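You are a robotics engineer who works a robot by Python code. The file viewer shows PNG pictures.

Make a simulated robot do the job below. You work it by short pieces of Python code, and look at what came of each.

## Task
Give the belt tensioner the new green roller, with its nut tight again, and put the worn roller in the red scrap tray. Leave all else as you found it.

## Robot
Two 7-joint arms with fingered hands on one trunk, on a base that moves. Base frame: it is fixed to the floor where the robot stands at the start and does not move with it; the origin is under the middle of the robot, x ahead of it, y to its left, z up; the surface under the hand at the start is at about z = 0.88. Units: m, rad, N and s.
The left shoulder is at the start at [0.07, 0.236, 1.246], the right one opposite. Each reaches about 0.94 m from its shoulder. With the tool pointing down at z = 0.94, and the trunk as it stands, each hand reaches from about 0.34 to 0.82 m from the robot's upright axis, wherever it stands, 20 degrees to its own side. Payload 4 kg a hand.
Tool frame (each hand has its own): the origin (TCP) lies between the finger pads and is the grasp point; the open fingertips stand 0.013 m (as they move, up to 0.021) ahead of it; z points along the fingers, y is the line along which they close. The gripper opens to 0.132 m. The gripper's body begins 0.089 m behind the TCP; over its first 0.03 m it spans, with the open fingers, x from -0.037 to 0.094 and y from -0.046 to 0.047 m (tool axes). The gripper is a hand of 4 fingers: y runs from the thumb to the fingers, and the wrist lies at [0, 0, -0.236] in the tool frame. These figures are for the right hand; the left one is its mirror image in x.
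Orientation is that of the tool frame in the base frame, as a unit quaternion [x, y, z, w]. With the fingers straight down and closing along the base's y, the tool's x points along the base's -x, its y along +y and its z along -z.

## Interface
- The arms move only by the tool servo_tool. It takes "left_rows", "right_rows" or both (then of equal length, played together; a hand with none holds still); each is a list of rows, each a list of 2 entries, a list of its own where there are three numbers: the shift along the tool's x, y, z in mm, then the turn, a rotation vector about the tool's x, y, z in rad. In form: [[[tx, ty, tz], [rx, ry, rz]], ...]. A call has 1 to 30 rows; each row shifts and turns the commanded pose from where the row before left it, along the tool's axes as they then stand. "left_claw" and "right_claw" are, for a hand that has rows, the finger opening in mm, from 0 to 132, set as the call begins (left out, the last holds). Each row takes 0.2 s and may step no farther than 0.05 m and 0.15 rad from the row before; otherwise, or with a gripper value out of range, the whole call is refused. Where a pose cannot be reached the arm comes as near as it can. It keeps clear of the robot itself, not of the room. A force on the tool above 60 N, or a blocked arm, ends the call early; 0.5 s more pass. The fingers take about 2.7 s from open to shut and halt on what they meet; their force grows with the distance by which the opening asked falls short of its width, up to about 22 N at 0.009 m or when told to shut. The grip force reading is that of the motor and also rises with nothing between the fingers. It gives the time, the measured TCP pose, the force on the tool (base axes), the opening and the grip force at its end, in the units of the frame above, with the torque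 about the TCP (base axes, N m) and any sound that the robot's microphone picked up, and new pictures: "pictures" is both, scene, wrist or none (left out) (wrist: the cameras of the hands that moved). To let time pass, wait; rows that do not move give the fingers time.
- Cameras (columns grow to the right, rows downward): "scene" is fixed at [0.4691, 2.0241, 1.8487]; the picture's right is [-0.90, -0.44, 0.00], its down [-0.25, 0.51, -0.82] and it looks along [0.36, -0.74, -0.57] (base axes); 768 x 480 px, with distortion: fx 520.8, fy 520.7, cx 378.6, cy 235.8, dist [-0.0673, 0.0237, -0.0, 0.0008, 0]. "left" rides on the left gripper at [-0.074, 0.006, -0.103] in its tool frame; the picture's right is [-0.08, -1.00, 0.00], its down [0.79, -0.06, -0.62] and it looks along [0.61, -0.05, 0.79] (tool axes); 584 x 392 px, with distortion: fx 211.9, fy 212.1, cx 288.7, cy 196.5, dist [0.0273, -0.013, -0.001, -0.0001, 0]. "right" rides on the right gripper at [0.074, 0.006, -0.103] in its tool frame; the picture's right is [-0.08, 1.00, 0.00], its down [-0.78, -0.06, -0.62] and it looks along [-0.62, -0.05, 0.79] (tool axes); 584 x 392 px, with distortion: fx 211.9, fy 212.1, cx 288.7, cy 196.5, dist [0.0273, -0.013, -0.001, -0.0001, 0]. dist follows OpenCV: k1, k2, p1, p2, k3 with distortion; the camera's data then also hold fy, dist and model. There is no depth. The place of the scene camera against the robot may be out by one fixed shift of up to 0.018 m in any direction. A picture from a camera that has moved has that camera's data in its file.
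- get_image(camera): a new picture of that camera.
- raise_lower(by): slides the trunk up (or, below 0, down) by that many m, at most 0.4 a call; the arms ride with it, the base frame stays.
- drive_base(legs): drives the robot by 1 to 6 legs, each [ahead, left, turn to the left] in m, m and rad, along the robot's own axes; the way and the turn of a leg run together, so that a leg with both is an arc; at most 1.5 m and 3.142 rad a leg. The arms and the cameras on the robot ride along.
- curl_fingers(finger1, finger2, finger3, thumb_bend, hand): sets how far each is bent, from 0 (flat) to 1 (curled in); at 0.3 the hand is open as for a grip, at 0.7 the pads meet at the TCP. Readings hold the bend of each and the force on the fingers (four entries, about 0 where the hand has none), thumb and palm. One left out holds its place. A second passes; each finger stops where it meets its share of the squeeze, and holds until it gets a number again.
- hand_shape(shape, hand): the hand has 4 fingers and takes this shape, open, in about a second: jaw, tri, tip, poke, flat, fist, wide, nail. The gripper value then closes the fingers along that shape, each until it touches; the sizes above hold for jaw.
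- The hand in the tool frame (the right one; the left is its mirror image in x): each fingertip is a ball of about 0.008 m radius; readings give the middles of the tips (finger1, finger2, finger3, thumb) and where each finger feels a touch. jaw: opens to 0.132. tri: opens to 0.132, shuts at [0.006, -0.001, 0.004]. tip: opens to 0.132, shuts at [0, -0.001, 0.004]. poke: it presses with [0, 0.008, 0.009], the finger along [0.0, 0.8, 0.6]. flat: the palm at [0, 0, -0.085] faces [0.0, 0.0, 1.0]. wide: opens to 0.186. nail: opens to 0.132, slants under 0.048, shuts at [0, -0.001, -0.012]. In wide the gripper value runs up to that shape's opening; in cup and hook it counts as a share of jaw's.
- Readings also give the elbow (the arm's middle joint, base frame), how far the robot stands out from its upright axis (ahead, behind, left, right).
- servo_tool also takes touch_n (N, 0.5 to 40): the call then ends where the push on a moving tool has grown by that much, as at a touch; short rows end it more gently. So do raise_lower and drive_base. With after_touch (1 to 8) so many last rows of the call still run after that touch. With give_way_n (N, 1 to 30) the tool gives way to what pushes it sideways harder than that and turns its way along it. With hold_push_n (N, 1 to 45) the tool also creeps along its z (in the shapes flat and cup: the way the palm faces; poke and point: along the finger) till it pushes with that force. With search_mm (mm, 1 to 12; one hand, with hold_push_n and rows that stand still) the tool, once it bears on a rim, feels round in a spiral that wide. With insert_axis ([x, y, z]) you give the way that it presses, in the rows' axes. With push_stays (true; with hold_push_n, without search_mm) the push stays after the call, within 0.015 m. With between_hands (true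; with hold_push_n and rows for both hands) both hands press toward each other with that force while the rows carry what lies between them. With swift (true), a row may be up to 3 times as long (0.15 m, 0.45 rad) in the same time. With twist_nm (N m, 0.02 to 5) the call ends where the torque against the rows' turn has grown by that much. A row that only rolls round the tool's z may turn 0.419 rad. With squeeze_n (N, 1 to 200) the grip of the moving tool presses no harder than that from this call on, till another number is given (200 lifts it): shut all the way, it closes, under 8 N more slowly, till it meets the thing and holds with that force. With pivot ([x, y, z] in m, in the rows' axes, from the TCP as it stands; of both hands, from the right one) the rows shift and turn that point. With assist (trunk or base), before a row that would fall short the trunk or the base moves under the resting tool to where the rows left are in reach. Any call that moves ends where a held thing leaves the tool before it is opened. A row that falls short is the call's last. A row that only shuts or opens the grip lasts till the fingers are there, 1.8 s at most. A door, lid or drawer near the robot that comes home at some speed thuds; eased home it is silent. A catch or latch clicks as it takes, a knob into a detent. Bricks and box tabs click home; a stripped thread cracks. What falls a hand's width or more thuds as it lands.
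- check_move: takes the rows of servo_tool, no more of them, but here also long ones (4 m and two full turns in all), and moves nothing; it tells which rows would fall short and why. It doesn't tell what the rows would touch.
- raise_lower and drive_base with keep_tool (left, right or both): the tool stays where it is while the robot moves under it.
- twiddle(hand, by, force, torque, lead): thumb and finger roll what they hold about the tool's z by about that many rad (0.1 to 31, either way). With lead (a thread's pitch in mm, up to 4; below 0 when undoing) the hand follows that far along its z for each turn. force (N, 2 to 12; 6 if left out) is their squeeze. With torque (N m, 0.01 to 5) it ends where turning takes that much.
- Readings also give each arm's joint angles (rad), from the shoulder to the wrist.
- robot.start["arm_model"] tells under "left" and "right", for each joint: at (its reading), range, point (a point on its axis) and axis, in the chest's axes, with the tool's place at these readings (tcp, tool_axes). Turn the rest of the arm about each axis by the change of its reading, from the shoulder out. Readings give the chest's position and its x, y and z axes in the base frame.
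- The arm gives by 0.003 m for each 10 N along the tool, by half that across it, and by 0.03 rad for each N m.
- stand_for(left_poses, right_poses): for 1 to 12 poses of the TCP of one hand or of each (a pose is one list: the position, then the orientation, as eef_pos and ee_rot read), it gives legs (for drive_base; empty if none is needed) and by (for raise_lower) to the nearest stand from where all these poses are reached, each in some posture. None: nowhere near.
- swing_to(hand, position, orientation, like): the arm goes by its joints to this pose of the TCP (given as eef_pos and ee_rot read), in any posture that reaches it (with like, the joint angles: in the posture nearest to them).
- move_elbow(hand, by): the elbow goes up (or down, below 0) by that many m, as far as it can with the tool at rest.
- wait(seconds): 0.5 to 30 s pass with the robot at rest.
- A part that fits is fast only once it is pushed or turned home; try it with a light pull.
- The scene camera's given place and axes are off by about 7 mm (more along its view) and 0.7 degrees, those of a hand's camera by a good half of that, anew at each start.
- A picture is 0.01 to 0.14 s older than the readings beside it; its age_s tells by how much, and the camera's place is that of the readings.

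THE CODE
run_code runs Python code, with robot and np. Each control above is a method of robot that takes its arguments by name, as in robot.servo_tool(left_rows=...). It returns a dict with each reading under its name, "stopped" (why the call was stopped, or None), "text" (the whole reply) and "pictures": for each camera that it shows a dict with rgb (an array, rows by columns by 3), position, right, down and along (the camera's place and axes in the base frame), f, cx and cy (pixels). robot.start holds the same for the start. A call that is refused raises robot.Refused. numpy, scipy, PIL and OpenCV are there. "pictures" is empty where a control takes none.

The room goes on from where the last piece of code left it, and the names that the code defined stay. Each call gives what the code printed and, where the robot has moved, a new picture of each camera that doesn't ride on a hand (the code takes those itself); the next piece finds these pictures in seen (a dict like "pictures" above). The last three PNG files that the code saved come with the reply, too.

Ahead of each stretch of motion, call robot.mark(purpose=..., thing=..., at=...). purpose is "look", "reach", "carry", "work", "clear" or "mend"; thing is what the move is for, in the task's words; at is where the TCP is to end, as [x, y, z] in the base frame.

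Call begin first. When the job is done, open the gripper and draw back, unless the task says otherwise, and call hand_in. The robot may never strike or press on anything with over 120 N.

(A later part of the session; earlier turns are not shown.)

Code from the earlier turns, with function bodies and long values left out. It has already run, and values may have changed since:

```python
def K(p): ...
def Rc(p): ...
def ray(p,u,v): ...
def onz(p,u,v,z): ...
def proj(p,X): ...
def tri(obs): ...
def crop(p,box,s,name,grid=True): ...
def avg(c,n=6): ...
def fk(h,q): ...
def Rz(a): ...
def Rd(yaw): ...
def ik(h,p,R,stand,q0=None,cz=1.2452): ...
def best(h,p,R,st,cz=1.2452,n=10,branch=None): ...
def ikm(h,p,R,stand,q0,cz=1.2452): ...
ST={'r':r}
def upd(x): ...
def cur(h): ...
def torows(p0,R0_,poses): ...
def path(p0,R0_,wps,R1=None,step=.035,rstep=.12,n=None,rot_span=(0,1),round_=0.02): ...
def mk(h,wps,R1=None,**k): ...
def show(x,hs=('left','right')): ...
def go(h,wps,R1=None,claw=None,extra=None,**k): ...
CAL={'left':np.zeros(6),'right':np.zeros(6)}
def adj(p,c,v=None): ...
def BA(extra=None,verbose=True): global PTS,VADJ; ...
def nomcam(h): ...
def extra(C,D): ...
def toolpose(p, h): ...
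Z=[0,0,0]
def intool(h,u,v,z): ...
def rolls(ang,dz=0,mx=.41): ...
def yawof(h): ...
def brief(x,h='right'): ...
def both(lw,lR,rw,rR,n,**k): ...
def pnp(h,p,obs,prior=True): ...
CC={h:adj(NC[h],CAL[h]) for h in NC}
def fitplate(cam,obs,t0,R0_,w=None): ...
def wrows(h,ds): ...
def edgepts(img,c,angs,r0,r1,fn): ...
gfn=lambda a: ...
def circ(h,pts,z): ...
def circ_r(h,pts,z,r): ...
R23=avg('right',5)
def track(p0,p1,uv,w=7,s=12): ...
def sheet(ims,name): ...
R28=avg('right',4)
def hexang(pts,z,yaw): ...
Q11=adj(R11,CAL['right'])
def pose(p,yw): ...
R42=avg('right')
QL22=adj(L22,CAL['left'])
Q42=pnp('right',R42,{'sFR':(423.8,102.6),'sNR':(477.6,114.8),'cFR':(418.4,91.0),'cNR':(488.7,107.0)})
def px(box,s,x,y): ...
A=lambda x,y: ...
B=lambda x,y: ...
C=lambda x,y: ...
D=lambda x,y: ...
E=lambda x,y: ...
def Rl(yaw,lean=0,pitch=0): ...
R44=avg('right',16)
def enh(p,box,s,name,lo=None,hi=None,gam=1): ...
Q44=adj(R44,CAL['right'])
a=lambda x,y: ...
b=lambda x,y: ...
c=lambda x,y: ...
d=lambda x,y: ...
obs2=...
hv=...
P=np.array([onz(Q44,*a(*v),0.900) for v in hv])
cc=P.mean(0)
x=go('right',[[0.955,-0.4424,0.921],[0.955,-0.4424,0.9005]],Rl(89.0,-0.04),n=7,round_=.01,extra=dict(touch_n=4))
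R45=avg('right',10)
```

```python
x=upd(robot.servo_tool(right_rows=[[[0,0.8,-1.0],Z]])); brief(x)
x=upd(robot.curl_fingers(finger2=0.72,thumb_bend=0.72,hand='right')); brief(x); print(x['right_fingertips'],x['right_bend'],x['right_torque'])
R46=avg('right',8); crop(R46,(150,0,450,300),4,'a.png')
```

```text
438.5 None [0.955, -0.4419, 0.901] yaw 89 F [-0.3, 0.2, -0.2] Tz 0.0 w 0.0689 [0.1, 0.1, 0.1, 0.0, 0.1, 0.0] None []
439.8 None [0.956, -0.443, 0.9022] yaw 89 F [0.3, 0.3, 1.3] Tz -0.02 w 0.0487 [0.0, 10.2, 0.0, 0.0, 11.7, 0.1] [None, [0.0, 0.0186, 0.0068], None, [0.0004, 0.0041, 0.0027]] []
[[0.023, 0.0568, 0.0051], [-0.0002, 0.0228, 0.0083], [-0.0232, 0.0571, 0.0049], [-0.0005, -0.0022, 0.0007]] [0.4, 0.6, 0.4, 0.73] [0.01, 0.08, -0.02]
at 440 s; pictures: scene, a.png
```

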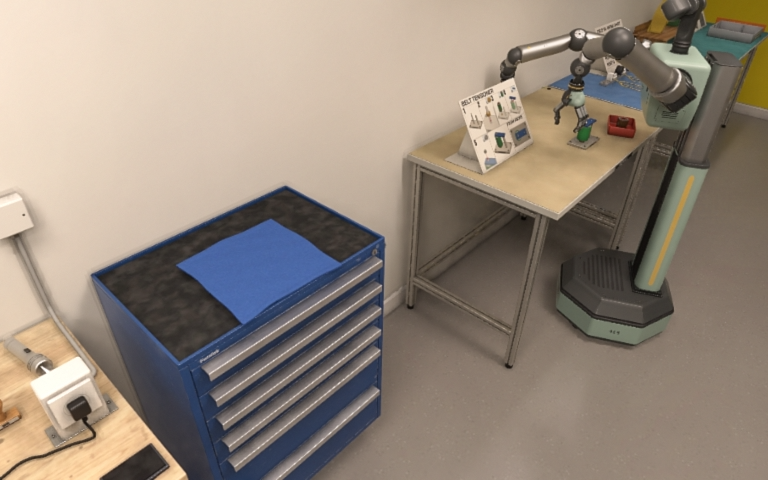

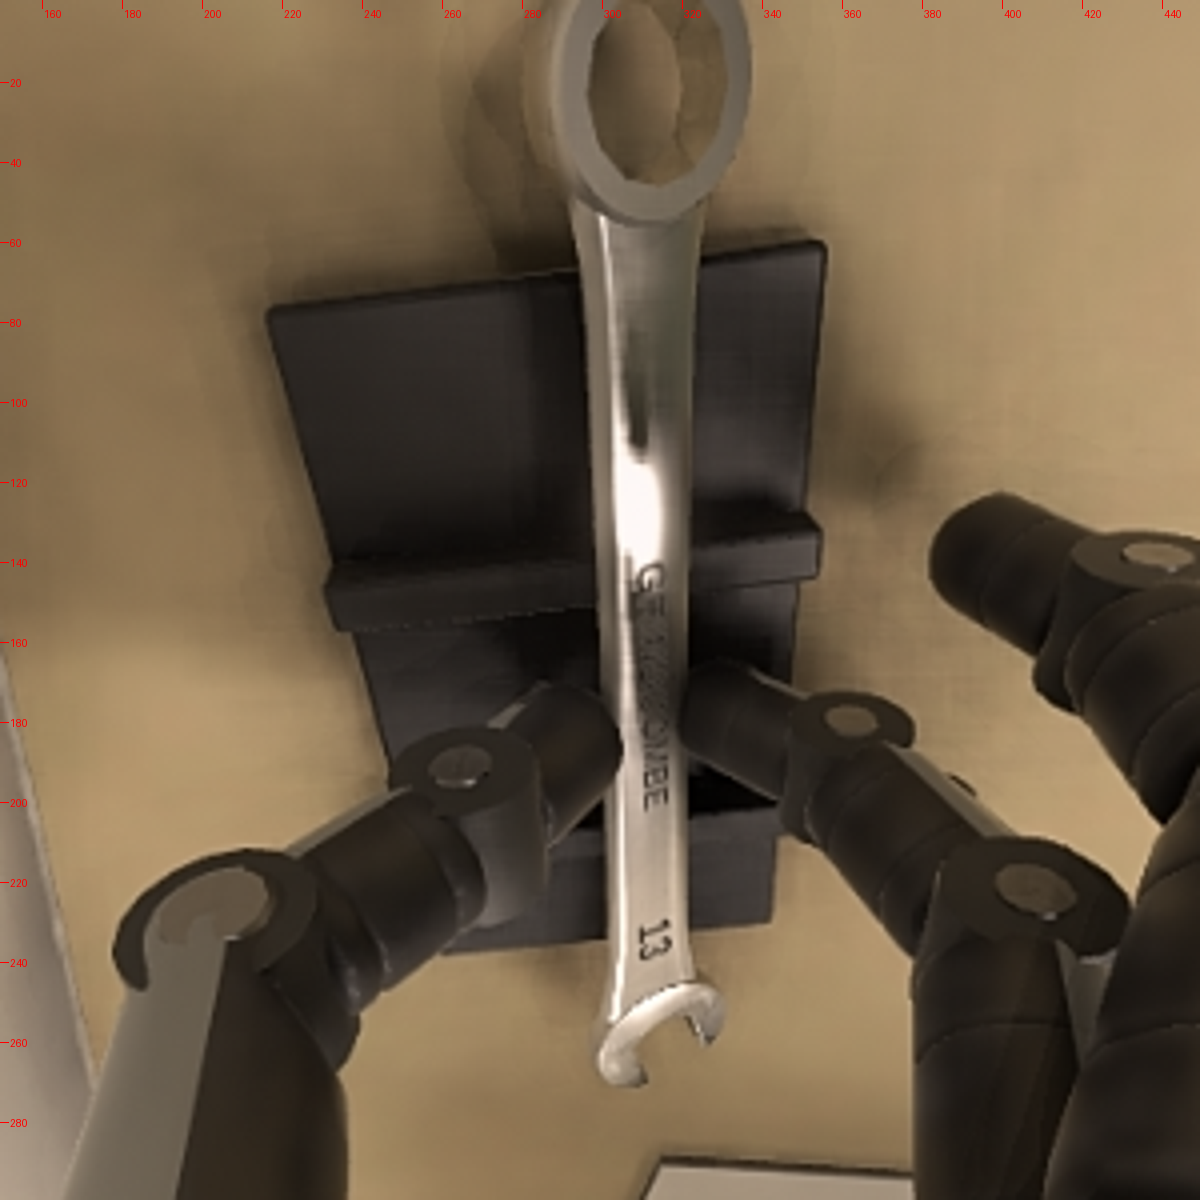

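```python
robot.mark(purpose="mend",thing="spanner",at=[0.955,-0.4424,0.902])
x=upd(robot.curl_fingers(thumb_bend=0.67,hand='right')); brief(x); print(x['right_fingertips'],x['right_bend'],x['right_torque'])
R47=avg('right',8); crop(R47,(150,0,450,300),4,'a.png')
```

```text
440.7 None [0.955, -0.4421, 0.9015] yaw 89 F [-0.5, -0.5, 0.1] Tz 0.02 w 0.0597 [0.2, 0.0, 0.0, 0.1, 0.0, 0.0] None []
[[0.023, 0.0568, 0.0051], [0.0, 0.0221, 0.008], [-0.0232, 0.0571, 0.0049], [0.0004, -0.0141, 0.004]] [0.4, 0.6, 0.4, 0.67] [0.01, 0.0, 0.02]
at 441 s; pictures: scene, a.png
```

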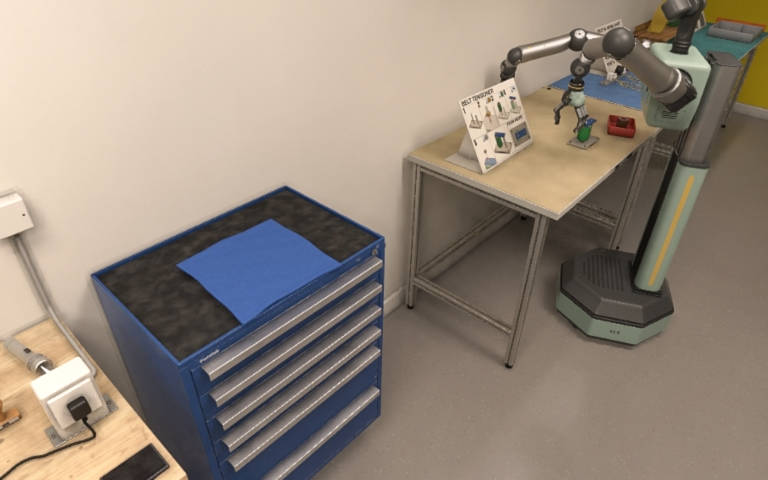

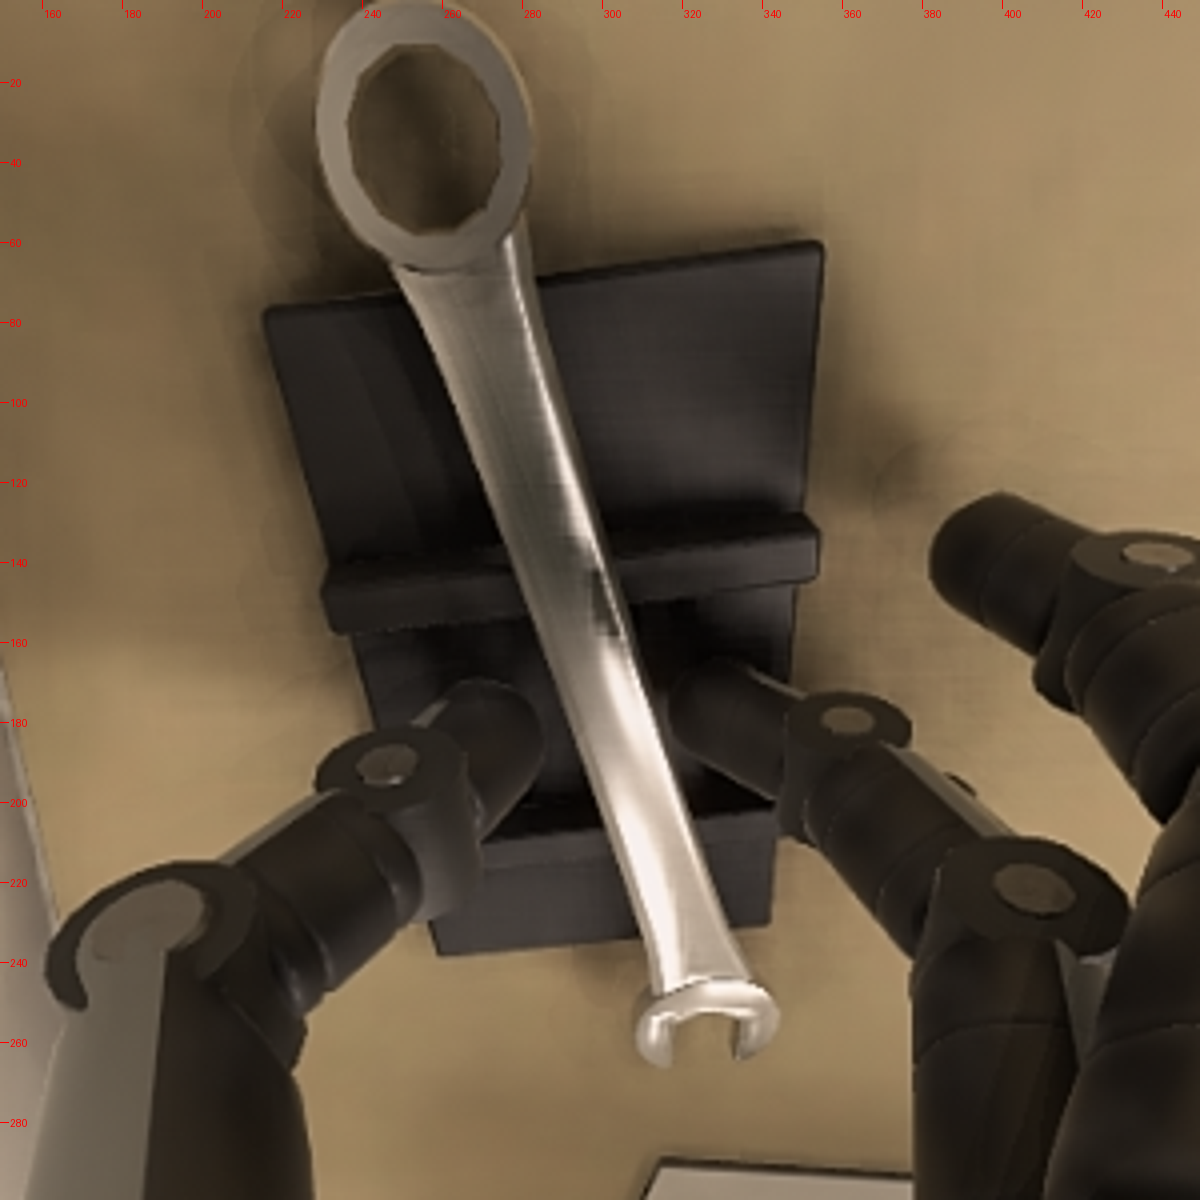

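```python
Q47=adj(R47,CAL['right']); Q45=adj(R45,CAL['right'])
e=lambda x,y:px((150,0),4,x,y)
p,R=cur('right')
for nm,Qx,pts in [('before',Q45,[('ring',(538,90),.9014),('sL',(530,620),.8965),('sR',(621,615),.8965),('sL2',(552,870),.8965),('sR2',(638,865),.8965),('jaw',(627,1045),.899)]),
               ('now',Q47,[('ring',(424,138),.9014),('sL',(510,560),.8965),('sR',(600,535),.8965),('sL2',(620,880),.8965),('sR2',(708,860),.8965),('jaw',(703,1035),.899)])]:
    X={k:onz(Qx,*e(*uv),z) for k,uv,z in pts}; m1=(X['sL']+X['sR'])/2; m2=(X['sL2']+X['sR2'])/2
    print(nm,X['ring'],m1,m2,X['jaw'],'dir',np.degrees(np.arctan2(*(m2-X['ring'])[1::-1])),'tool',R.T@(X['ring']-p),R.T@(m1-p),R.T@(m2-p))
print(p)
enh(R47,(290,225,355,280),16,'a.png')
```

```text
before [ 0.9541 -0.5189  0.9014] [ 0.9551 -0.4627  0.8965] [ 0.9558 -0.4151  0.8965] [ 0.9529 -0.3673  0.899 ] dir 89.05975736575562 tool [ 0.0768 -0.0004  0.0005] [ 0.0206 -0.0007  0.0051] [-0.027  -0.0005  0.0048]
now [ 0.9638 -0.5151  0.9014] [ 0.9553 -0.4714  0.8965] [ 0.9421 -0.4109  0.8965] [ 0.9354 -0.3659  0.899 ] dir 101.74344585012666 tool [ 0.0729 -0.01    0.0001] [ 0.0293 -0.0011  0.0051] [-0.031   0.0132  0.0054]
[ 0.955  -0.4421  0.9015]
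at 441 s; pictures: a.png
```

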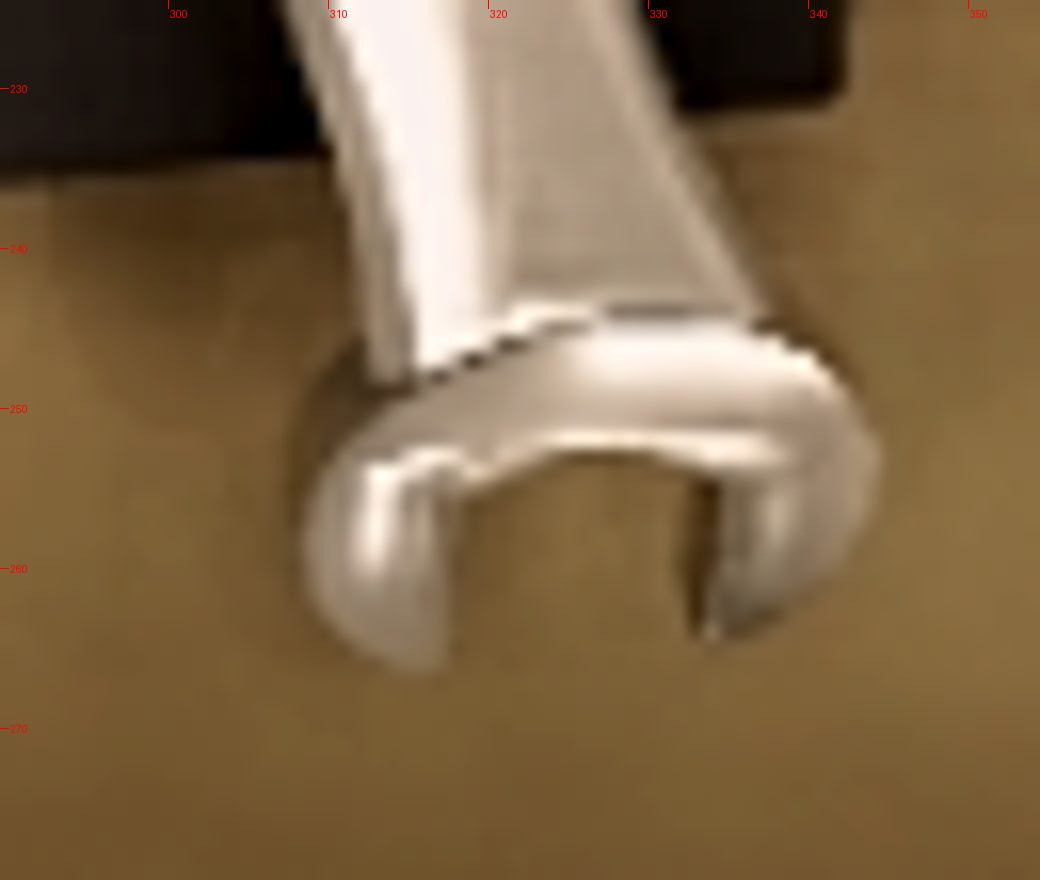

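```python
robot.mark(purpose="reach",thing="spanner",at=[0.952,-0.4426,0.9015])
x=go('right',[[0.952,-0.4426,0.9015]],Rl(102.0,-0.04),n=3,extra=dict(squeeze_n=12)); print(x['right_fingertips'],x['right_bend'])
R48=avg('right',4); crop(R48,(150,0,450,300),3,'a.png')
print(x['text'])
```

```text
t 441.7 stopped: None
right [0.9516, -0.4429, 0.9008] yaw 102.2 z [-0.036  -0.0095 -0.9993] F [0.1, 0.3, -0.4] T [-0.02, -0.02, -0.01] w 0.0604 gf 0.1 ff [0.0, 0.0, 0.1, 0.1, 0.1, 0.0] q [1.756, 0.188, -2.346, 0.819, -1.147, 0.644, -0.949]
  > right joints allow a turn about the tool's z of: [4.189, -2.269]
[[0.023, 0.0568, 0.0051], [0.0, 0.0221, 0.008], [-0.0232, 0.0571, 0.0049], [0.0001, -0.0146, 0.0026]] [0.4, 0.6, 0.4, 0.66]
t: 441.7
left_eef_pos: [0.6238, -0.1396, 1.0295]
left_ee_rot: [-0.593, 0.805, -0.001, -0.001]
left_wrist_force: [-1.1, -0.5, -0.6]
left_torque: [-0.03, -0.04, -0.02]
left_grip_width: 0.075
left_gripper_force: 0.0
left_shape: jaw
left_bend: [0.48, 0.47, 0.47, 0.47]
left_finger forces: [0.0, 0.1, 0.0, 0.0, 0.0, 0.0]
left_fingertips: [[-0.0227, 0.0458, 0.0049], [-0.0003, 0.0463, 0.0065], [0.0235, 0.0448, 0.0065], [-0.0007, -0.047, 0.0039]]
left_joint angles: [2.241, 0.529, -2.012, 2.227, -1.157, 0.403, -0.365]
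left_elbow: [0.5011, 0.1122, 1.4291]
right_eef_pos: [0.9516, -0.4429, 0.9008]
right_ee_rot: [0.778, -0.628, -0.011, 0.015]
right_wrist_force: [0.1, 0.3, -0.4]
right_torque: [-0.02, -0.02, -0.01]
right_grip_width: 0.0604
right_gripper_force: 0.1
right_shape: fingers
right_bend: [0.4, 0.6, 0.4, 0.66]
right_finger forces: [0.0, 0.0, 0.1, 0.1, 0.1, 0.0]
right_fingertips: [[0.023, 0.0568, 0.0051], [0.0, 0.0221, 0.008], [-0.0232, 0.0571, 0.0049], [0.0001, -0.0146, 0.0026]]
right_joint angles: [1.756, 0.188, -2.346, 0.819, -1.147, 0.644, -0.949]
right_elbow: [0.6845, -0.5312, 1.2871]
right joints allow a turn about the tool's z of: [4.189, -2.269]
trunk travel left (down, up): [-0.728, 0.212]
robot x, y, heading: [0.2374, -0.3224, 0.141]
stands out: [0.756, 0.288, 0.462, 0.361]
chest position: [0.2404, -0.3177, 1.2447]
chest axes: [[0.9894, 0.1449, -0.0041], [-0.1449, 0.9894, -0.0002], [0.004, 0.0008, 1.0]]
at 442 s; pictures: scene, a.png
```

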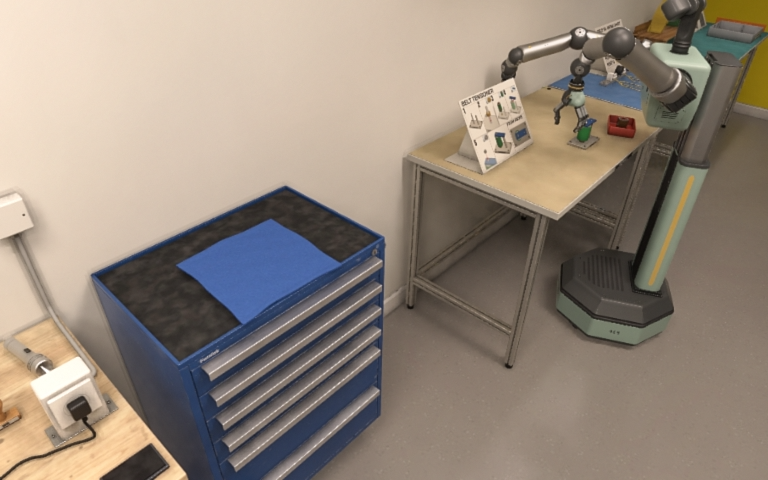

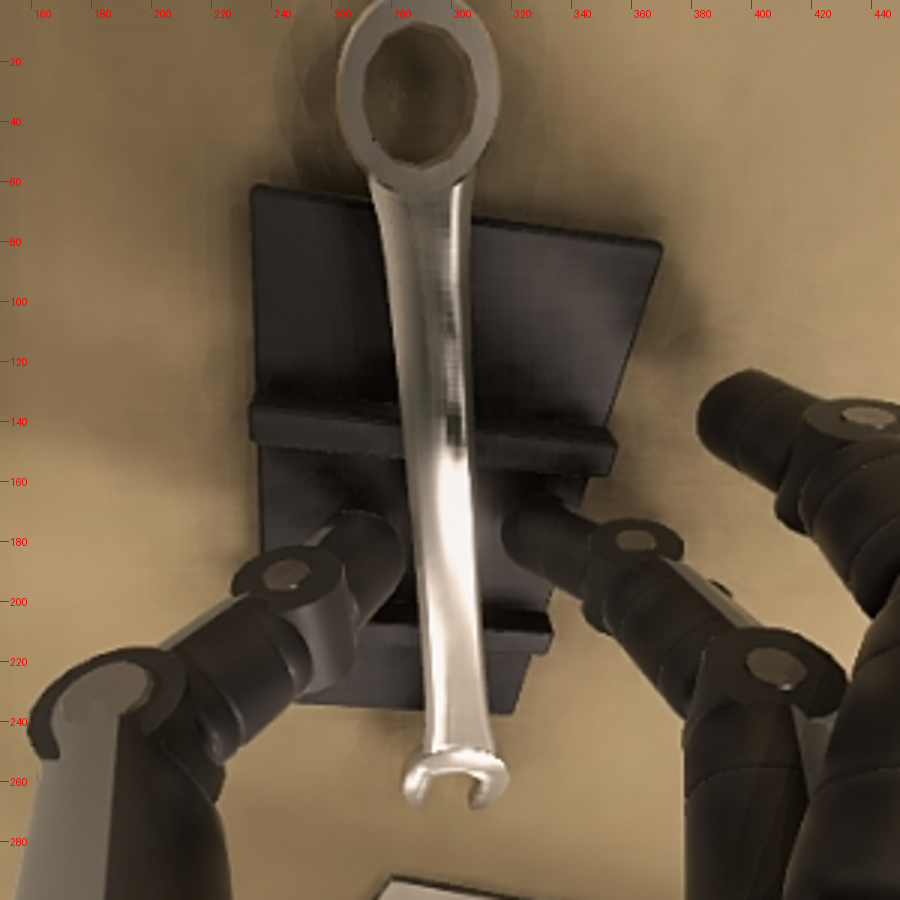

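```python
x=upd(robot.curl_fingers(finger2=0.70,hand='right')); brief(x); print(x['right_fingertips'],x['right_bend'],x['right_torque'])
R49=avg('right',8); crop(R49,(150,0,450,300),4,'a.png')
```

```text
443.0 None [0.9515, -0.4431, 0.9013] yaw 102 F [-0.1, 1.1, 2.5] Tz -0.03 w 0.0613 [0.0, 3.2, 0.0, 0.0, 3.3, 0.0] [None, [-0.0001, 0.0055, 0.0063], None, [-0.0004, -0.0082, 0.0055]] []
[[0.023, 0.0568, 0.0051], [-0.0003, 0.0116, 0.0057], [-0.0232, 0.0571, 0.0049], [-0.0004, -0.015, 0.0033]] [0.4, 0.67, 0.4, 0.67] [0.03, 0.03, -0.03]
at 443 s; pictures: scene, a.png
```

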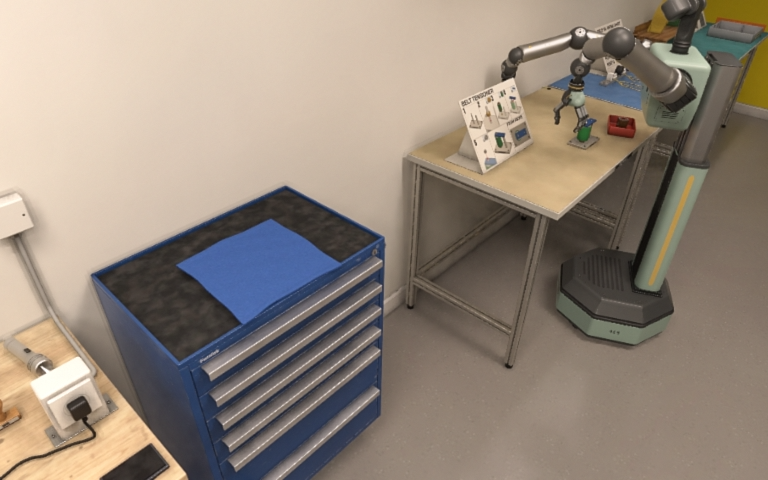

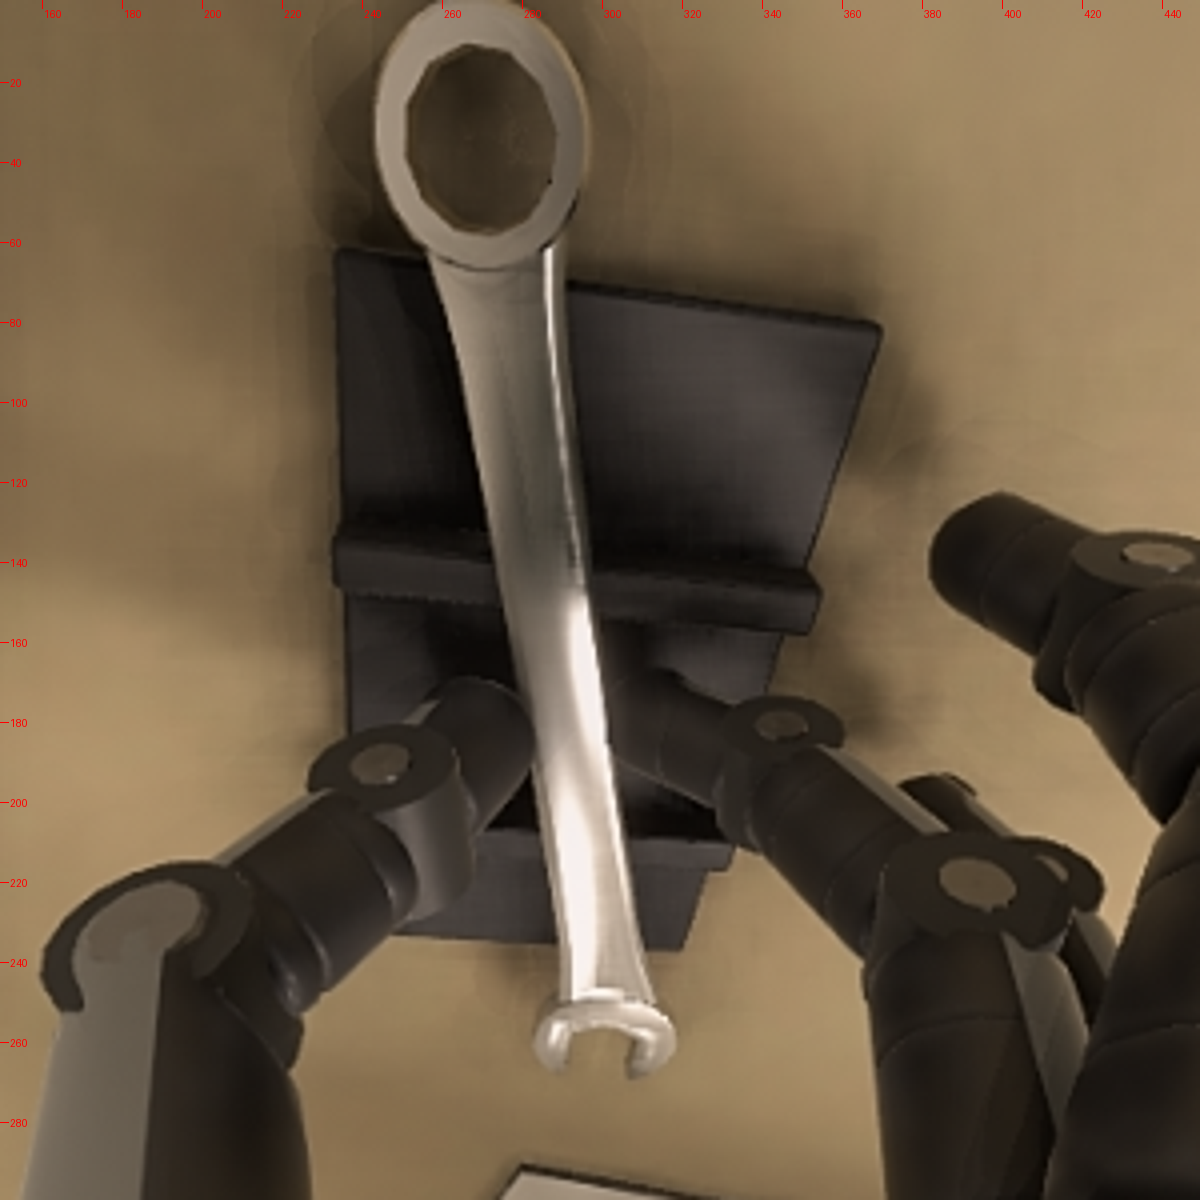

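```python
robot.mark(purpose="carry",thing="spanner",at=[0.9515,-0.4431,0.912])
x=upd(robot.servo_tool(right_rows=wrows('right',[[0,0,2],[0,0,4],[0,0,4.5]]))); brief(x); print(x['right_fingertips'],x['right_bend'],x['right_torque'])
R50=avg('right',8); crop(R50,(150,0,450,300),4,'a.png')
```

```text
444.1 None [0.9524, -0.4424, 0.9116] yaw 102 F [0.3, 0.5, -0.2] Tz -0.03 w 0.0584 [0.1, 0.1, 0.0, 0.0, 0.0, 0.1] None []
[[0.023, 0.0568, 0.0051], [0.0002, 0.0068, 0.0049], [-0.0232, 0.0571, 0.0049], [-0.0001, -0.0129, 0.0042]] [0.4, 0.71, 0.4, 0.68] [0.01, 0.05, -0.03]
at 444 s; pictures: scene, a.png
```

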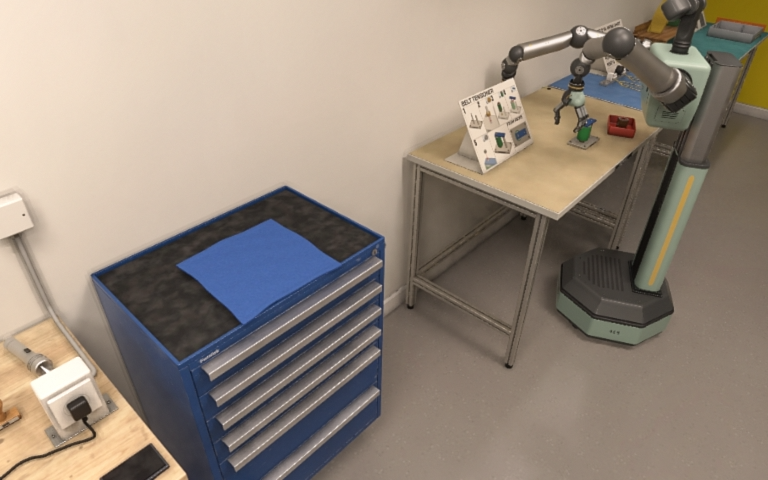

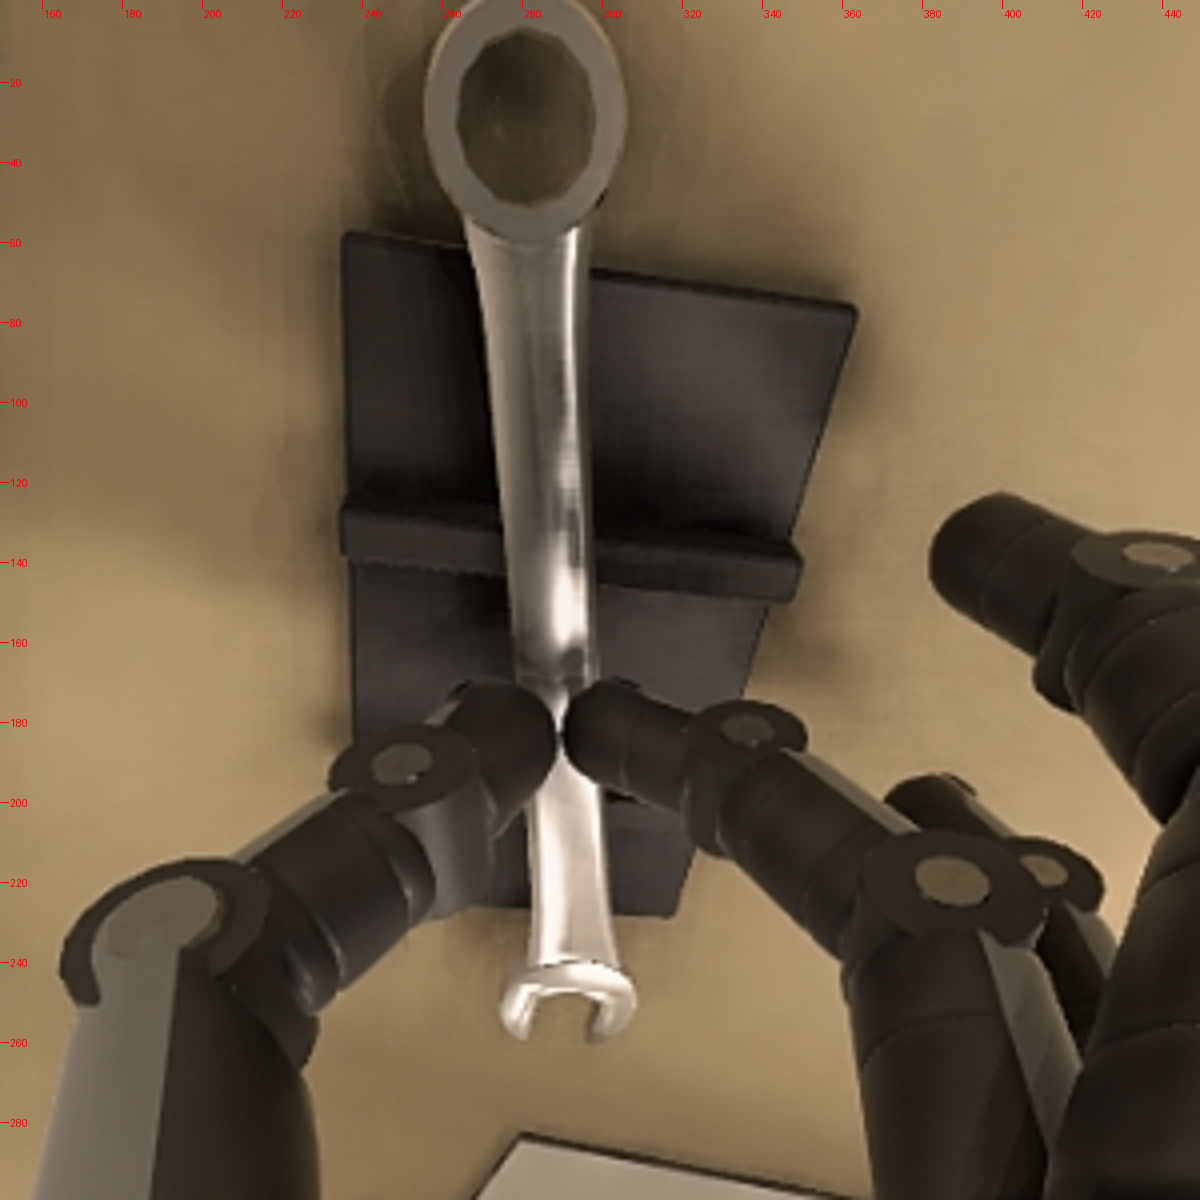

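```python
enh(R23,(230,145,355,225),9,'a.png',0,170,.8)
enh(R28,(230,145,355,225),9,'b.png',0,200,.8)
enh(R50,(230,145,355,225),9,'c.png',0,170,.8)
```

```text
at 444 s; pictures: a.png, b.png, c.png
```

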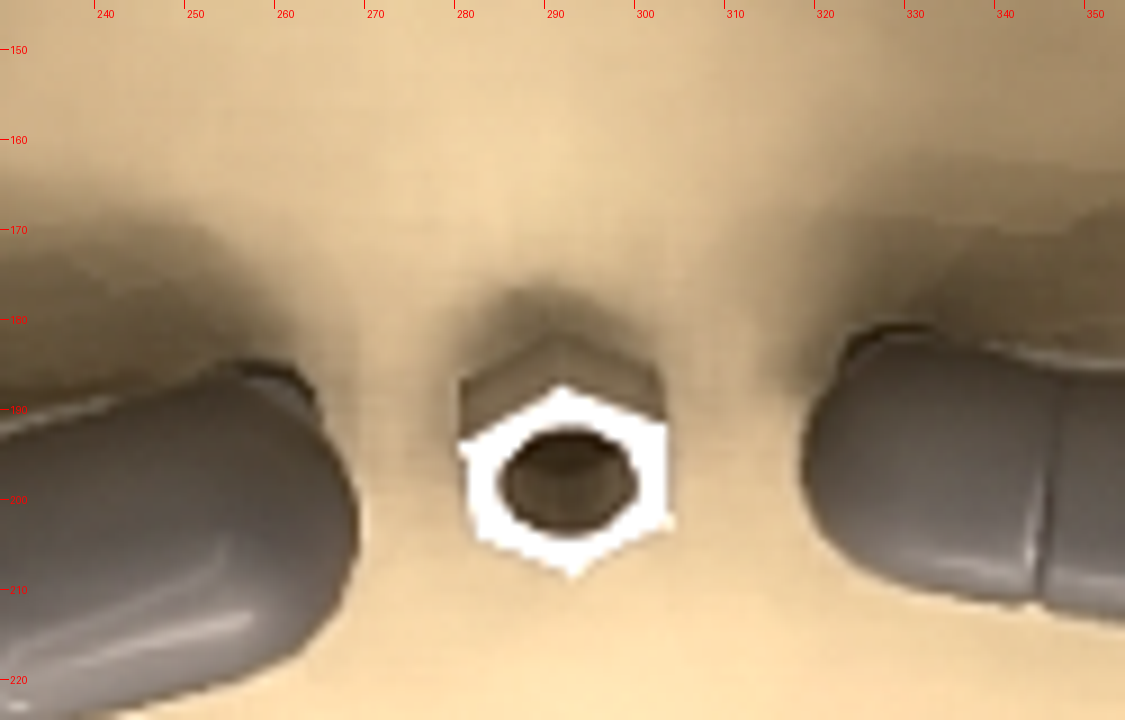

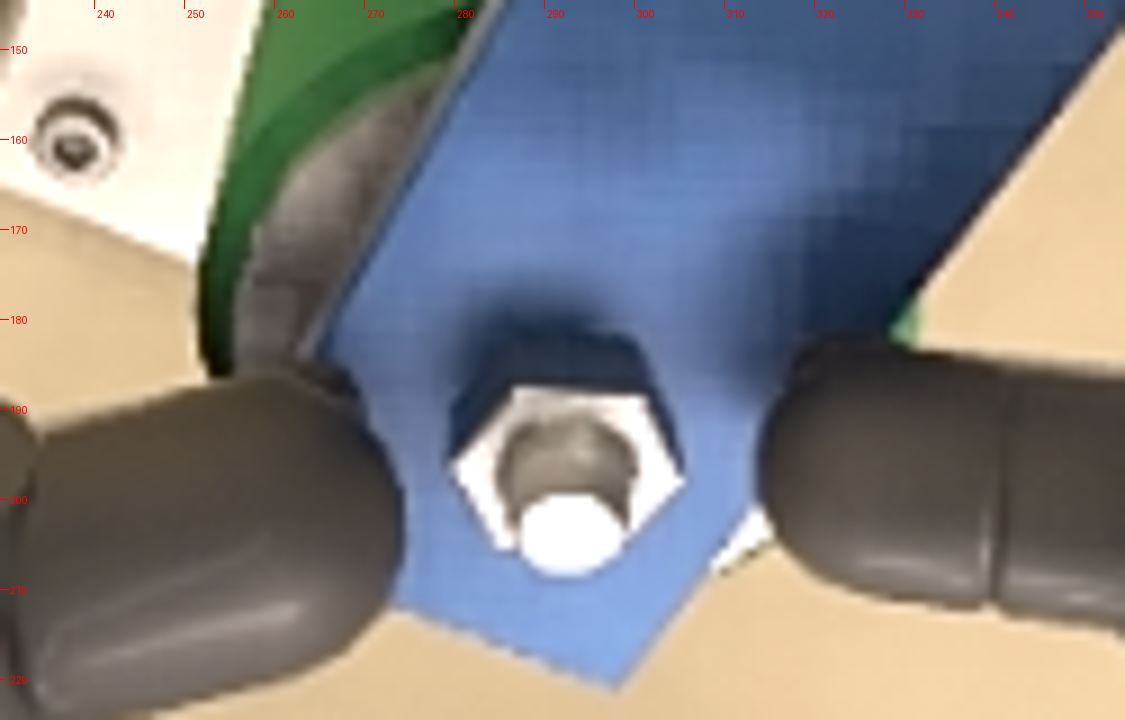

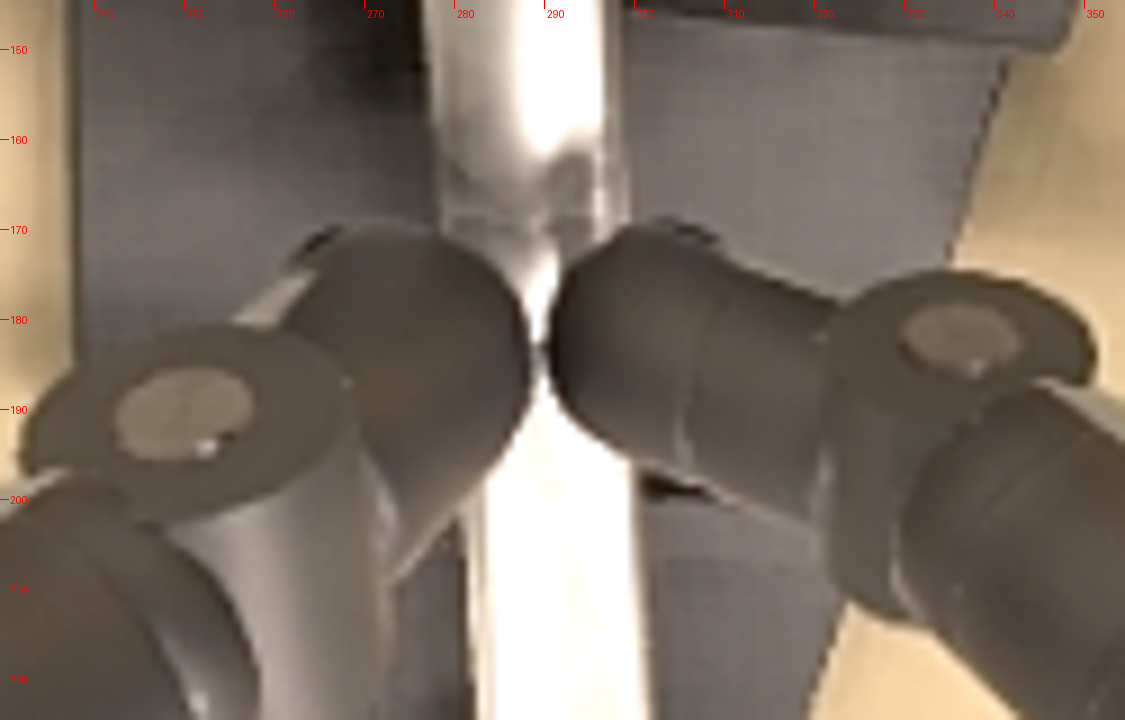

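```python
enh(R45,(222,125,262,170),22,'a.png',10,130,.7)
enh(R45,(330,115,370,160),22,'b.png',10,130,.7)
enh(R42,(75,45,155,170),8,'c.png',15,110,.7)
```

```text
at 444 s; pictures: a.png, b.png, c.png
```

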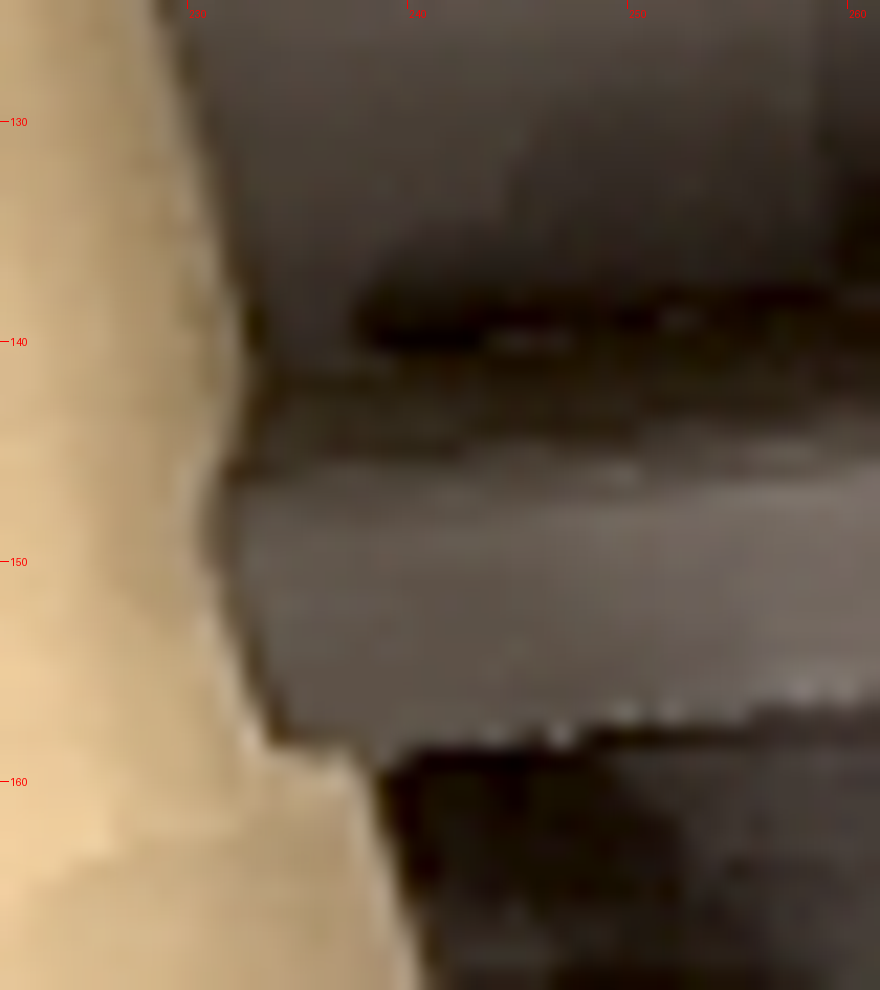

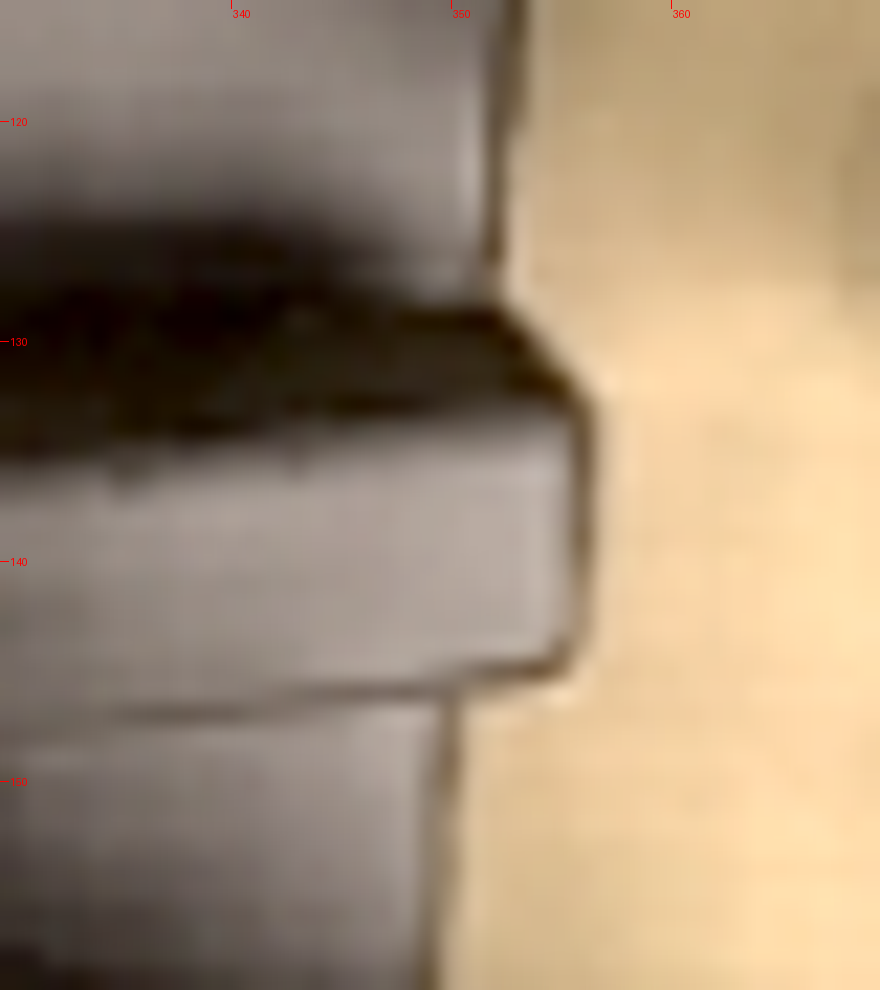

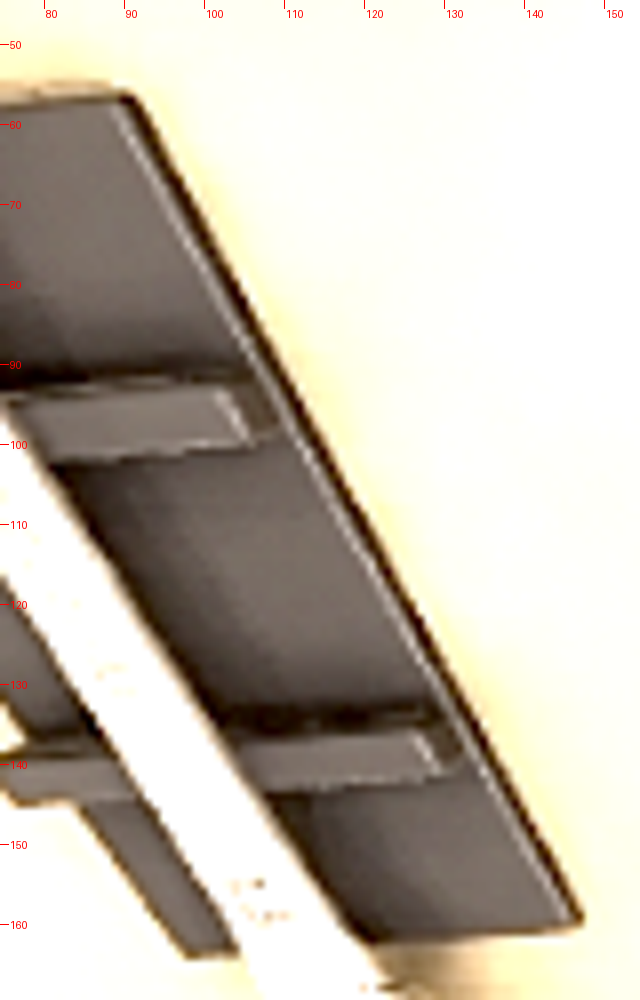

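```python
def height(Qx,uvb,uvt,z0):
    X=onz(Qx,*uvb,z0); hs=np.linspace(0,.02,201); er=[np.linalg.norm(proj(Qx,X+[0,0,h])[0]-uvt) for h in hs]; i=int(np.argmin(er)); return X,hs[i],er[i]
print(height(Q45,px((330,115),22,500,305),px((330,115),22,598,425),.886))
print(height(Q45,px((222,125),22,250,365),px((222,125),22,203,500),.886))
print(height(Q42,px((75,45),8,283,430),px((75,45),8,250,444),.886))
print(height(Q42,px((75,45),8,468,760),px((75,45),8,438,772),.886))
print('base',height(Q42,px((75,45),8,136,95),px((75,45),8,113,100),.88))
Q50=adj(R50,CAL['right']); p,R=cur('right')
X={k:onz(Q50,*e(*uv),z) for k,uv,z in [('ring',(527,115),.9005),('sL',(503,560),.896),('sR',(592,555),.896),('sL2',(530,860),.896),('sR2',(606,855),.896),('jaw',(569,1010),.898)]}
m1=(X['sL']+X['sR'])/2; m2=(X['sL2']+X['sR2'])/2
print(X['ring'],m1,m2,X['jaw'],'dir',np.degrees(np.arctan2(*(m2-X['ring'])[1::-1])),'tool',R.T@(X['ring']-p),R.T@(m1-p),R.T@(m2-p),R.T@(X['jaw']-p),p)
```

```text
(array([ 0.92  , -0.4692,  0.886 ]), np.float64(0.008400000000000001), np.float64(0.14040953977484952))
(array([ 0.9891, -0.4697,  0.886 ]), np.float64(0.0082), np.float64(0.3102681720821716))
(array([ 0.922 , -0.4636,  0.886 ]), np.float64(0.007), np.float64(0.14497742289010349))
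(array([ 0.9222, -0.4151,  0.886 ]), np.float64(0.007), np.float64(0.9325018057696493))
base (array([ 0.9217, -0.5027,  0.88  ]), np.float64(0.004200000000000001), np.float64(0.19101570405836085))
[ 0.9673 -0.5169  0.9005] [ 0.9589 -0.4674  0.896 ] [ 0.9479 -0.4089  0.896 ] [ 0.9419 -0.3663  0.898 ] dir 100.19305007846134 tool [0.076  0.0005 0.0111] [ 0.0258 -0.0018  0.0155] [-0.0337 -0.0031  0.0155] [-0.0767 -0.0061  0.0134] [ 0.9524 -0.4424  0.9116]
at 444 s; pictures: none, as the robot has not moved
```

```python
robot.mark(purpose="mend",thing="spanner",at=[0.9523,-0.4423,0.888])
x=go('right',[[0.9515,-0.4423,0.925]],Rl(100.2,-0.05),n=2)
x=upd(robot.hand_shape(shape='nail',hand='right')); brief(x)
x=upd(robot.servo_tool(right_rows=[[Z,Z]],right_claw=27)); brief(x); print(x['right_fingertips'])
if x['right_grip_width']<0.04:
    x=go('right',[[0.9523,-0.4423,0.888]],Rl(100.2,-0.05),n=6,extra=dict(touch_n=3)); print(x['right_fingertips'])
R51=avg('right',8); crop(R51,(150,0,450,300),4,'a.png')
```

```text
t 445.0 stopped: None
right [0.9502, -0.4442, 0.9262] yaw 100.1 z [-0.0507 -0.0045 -0.9987] F [0.2, -0.3, 0.3] T [0.0, 0.0, 0.0] w 0.0606 gf 0.0 ff [0.0, 0.0, 0.0, 0.0, 0.0, 0.0] q [1.792, 0.188, -2.342, 0.822, -1.192, 0.677, -0.942]
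  > right joints allow a turn about the tool's z of: [4.189, -2.269]
445.9 None [0.9501, -0.4444, 0.9258] yaw 100 F [0.4, -0.3, 1.1] Tz -0.01 w 0.1317 [0.0, 0.1, 0.1, 0.0, 0.0, 0.1] None []
448.8 None [0.9501, -0.4443, 0.9258] yaw 100 F [-0.2, -0.1, -1.2] Tz 0.03 w 0.0275 [0.0, 0.0, 0.0, 0.0, 0.1, 0.1] None []
[[0.0232, 0.0989, -0.0096], [0.0, 0.021, -0.0113], [-0.0228, 0.1034, -0.0125], [0.0003, -0.0247, -0.012]]
t 450.8 stopped: None
right [0.9537, -0.4421, 0.8871] yaw 100.1 z [-0.05   -0.0129 -0.9987] F [-0.5, 0.1, -0.1] T [-0.01, -0.01, 0.02] w 0.0278 gf 0.0 ff [0.0, 0.0, 0.0, 0.0, 0.0, 0.1] q [1.714, 0.154, -2.367, 0.745, -1.143, 0.674, -0.939]
  > right joints allow a turn about the tool's z of: [4.363, -2.269]
[[0.0235, 0.1018, -0.0117], [0.0, 0.021, -0.0113], [-0.0228, 0.1034, -0.0125], [-0.0008, -0.0235, -0.0117]]
at 451 s; pictures: scene, a.png
```

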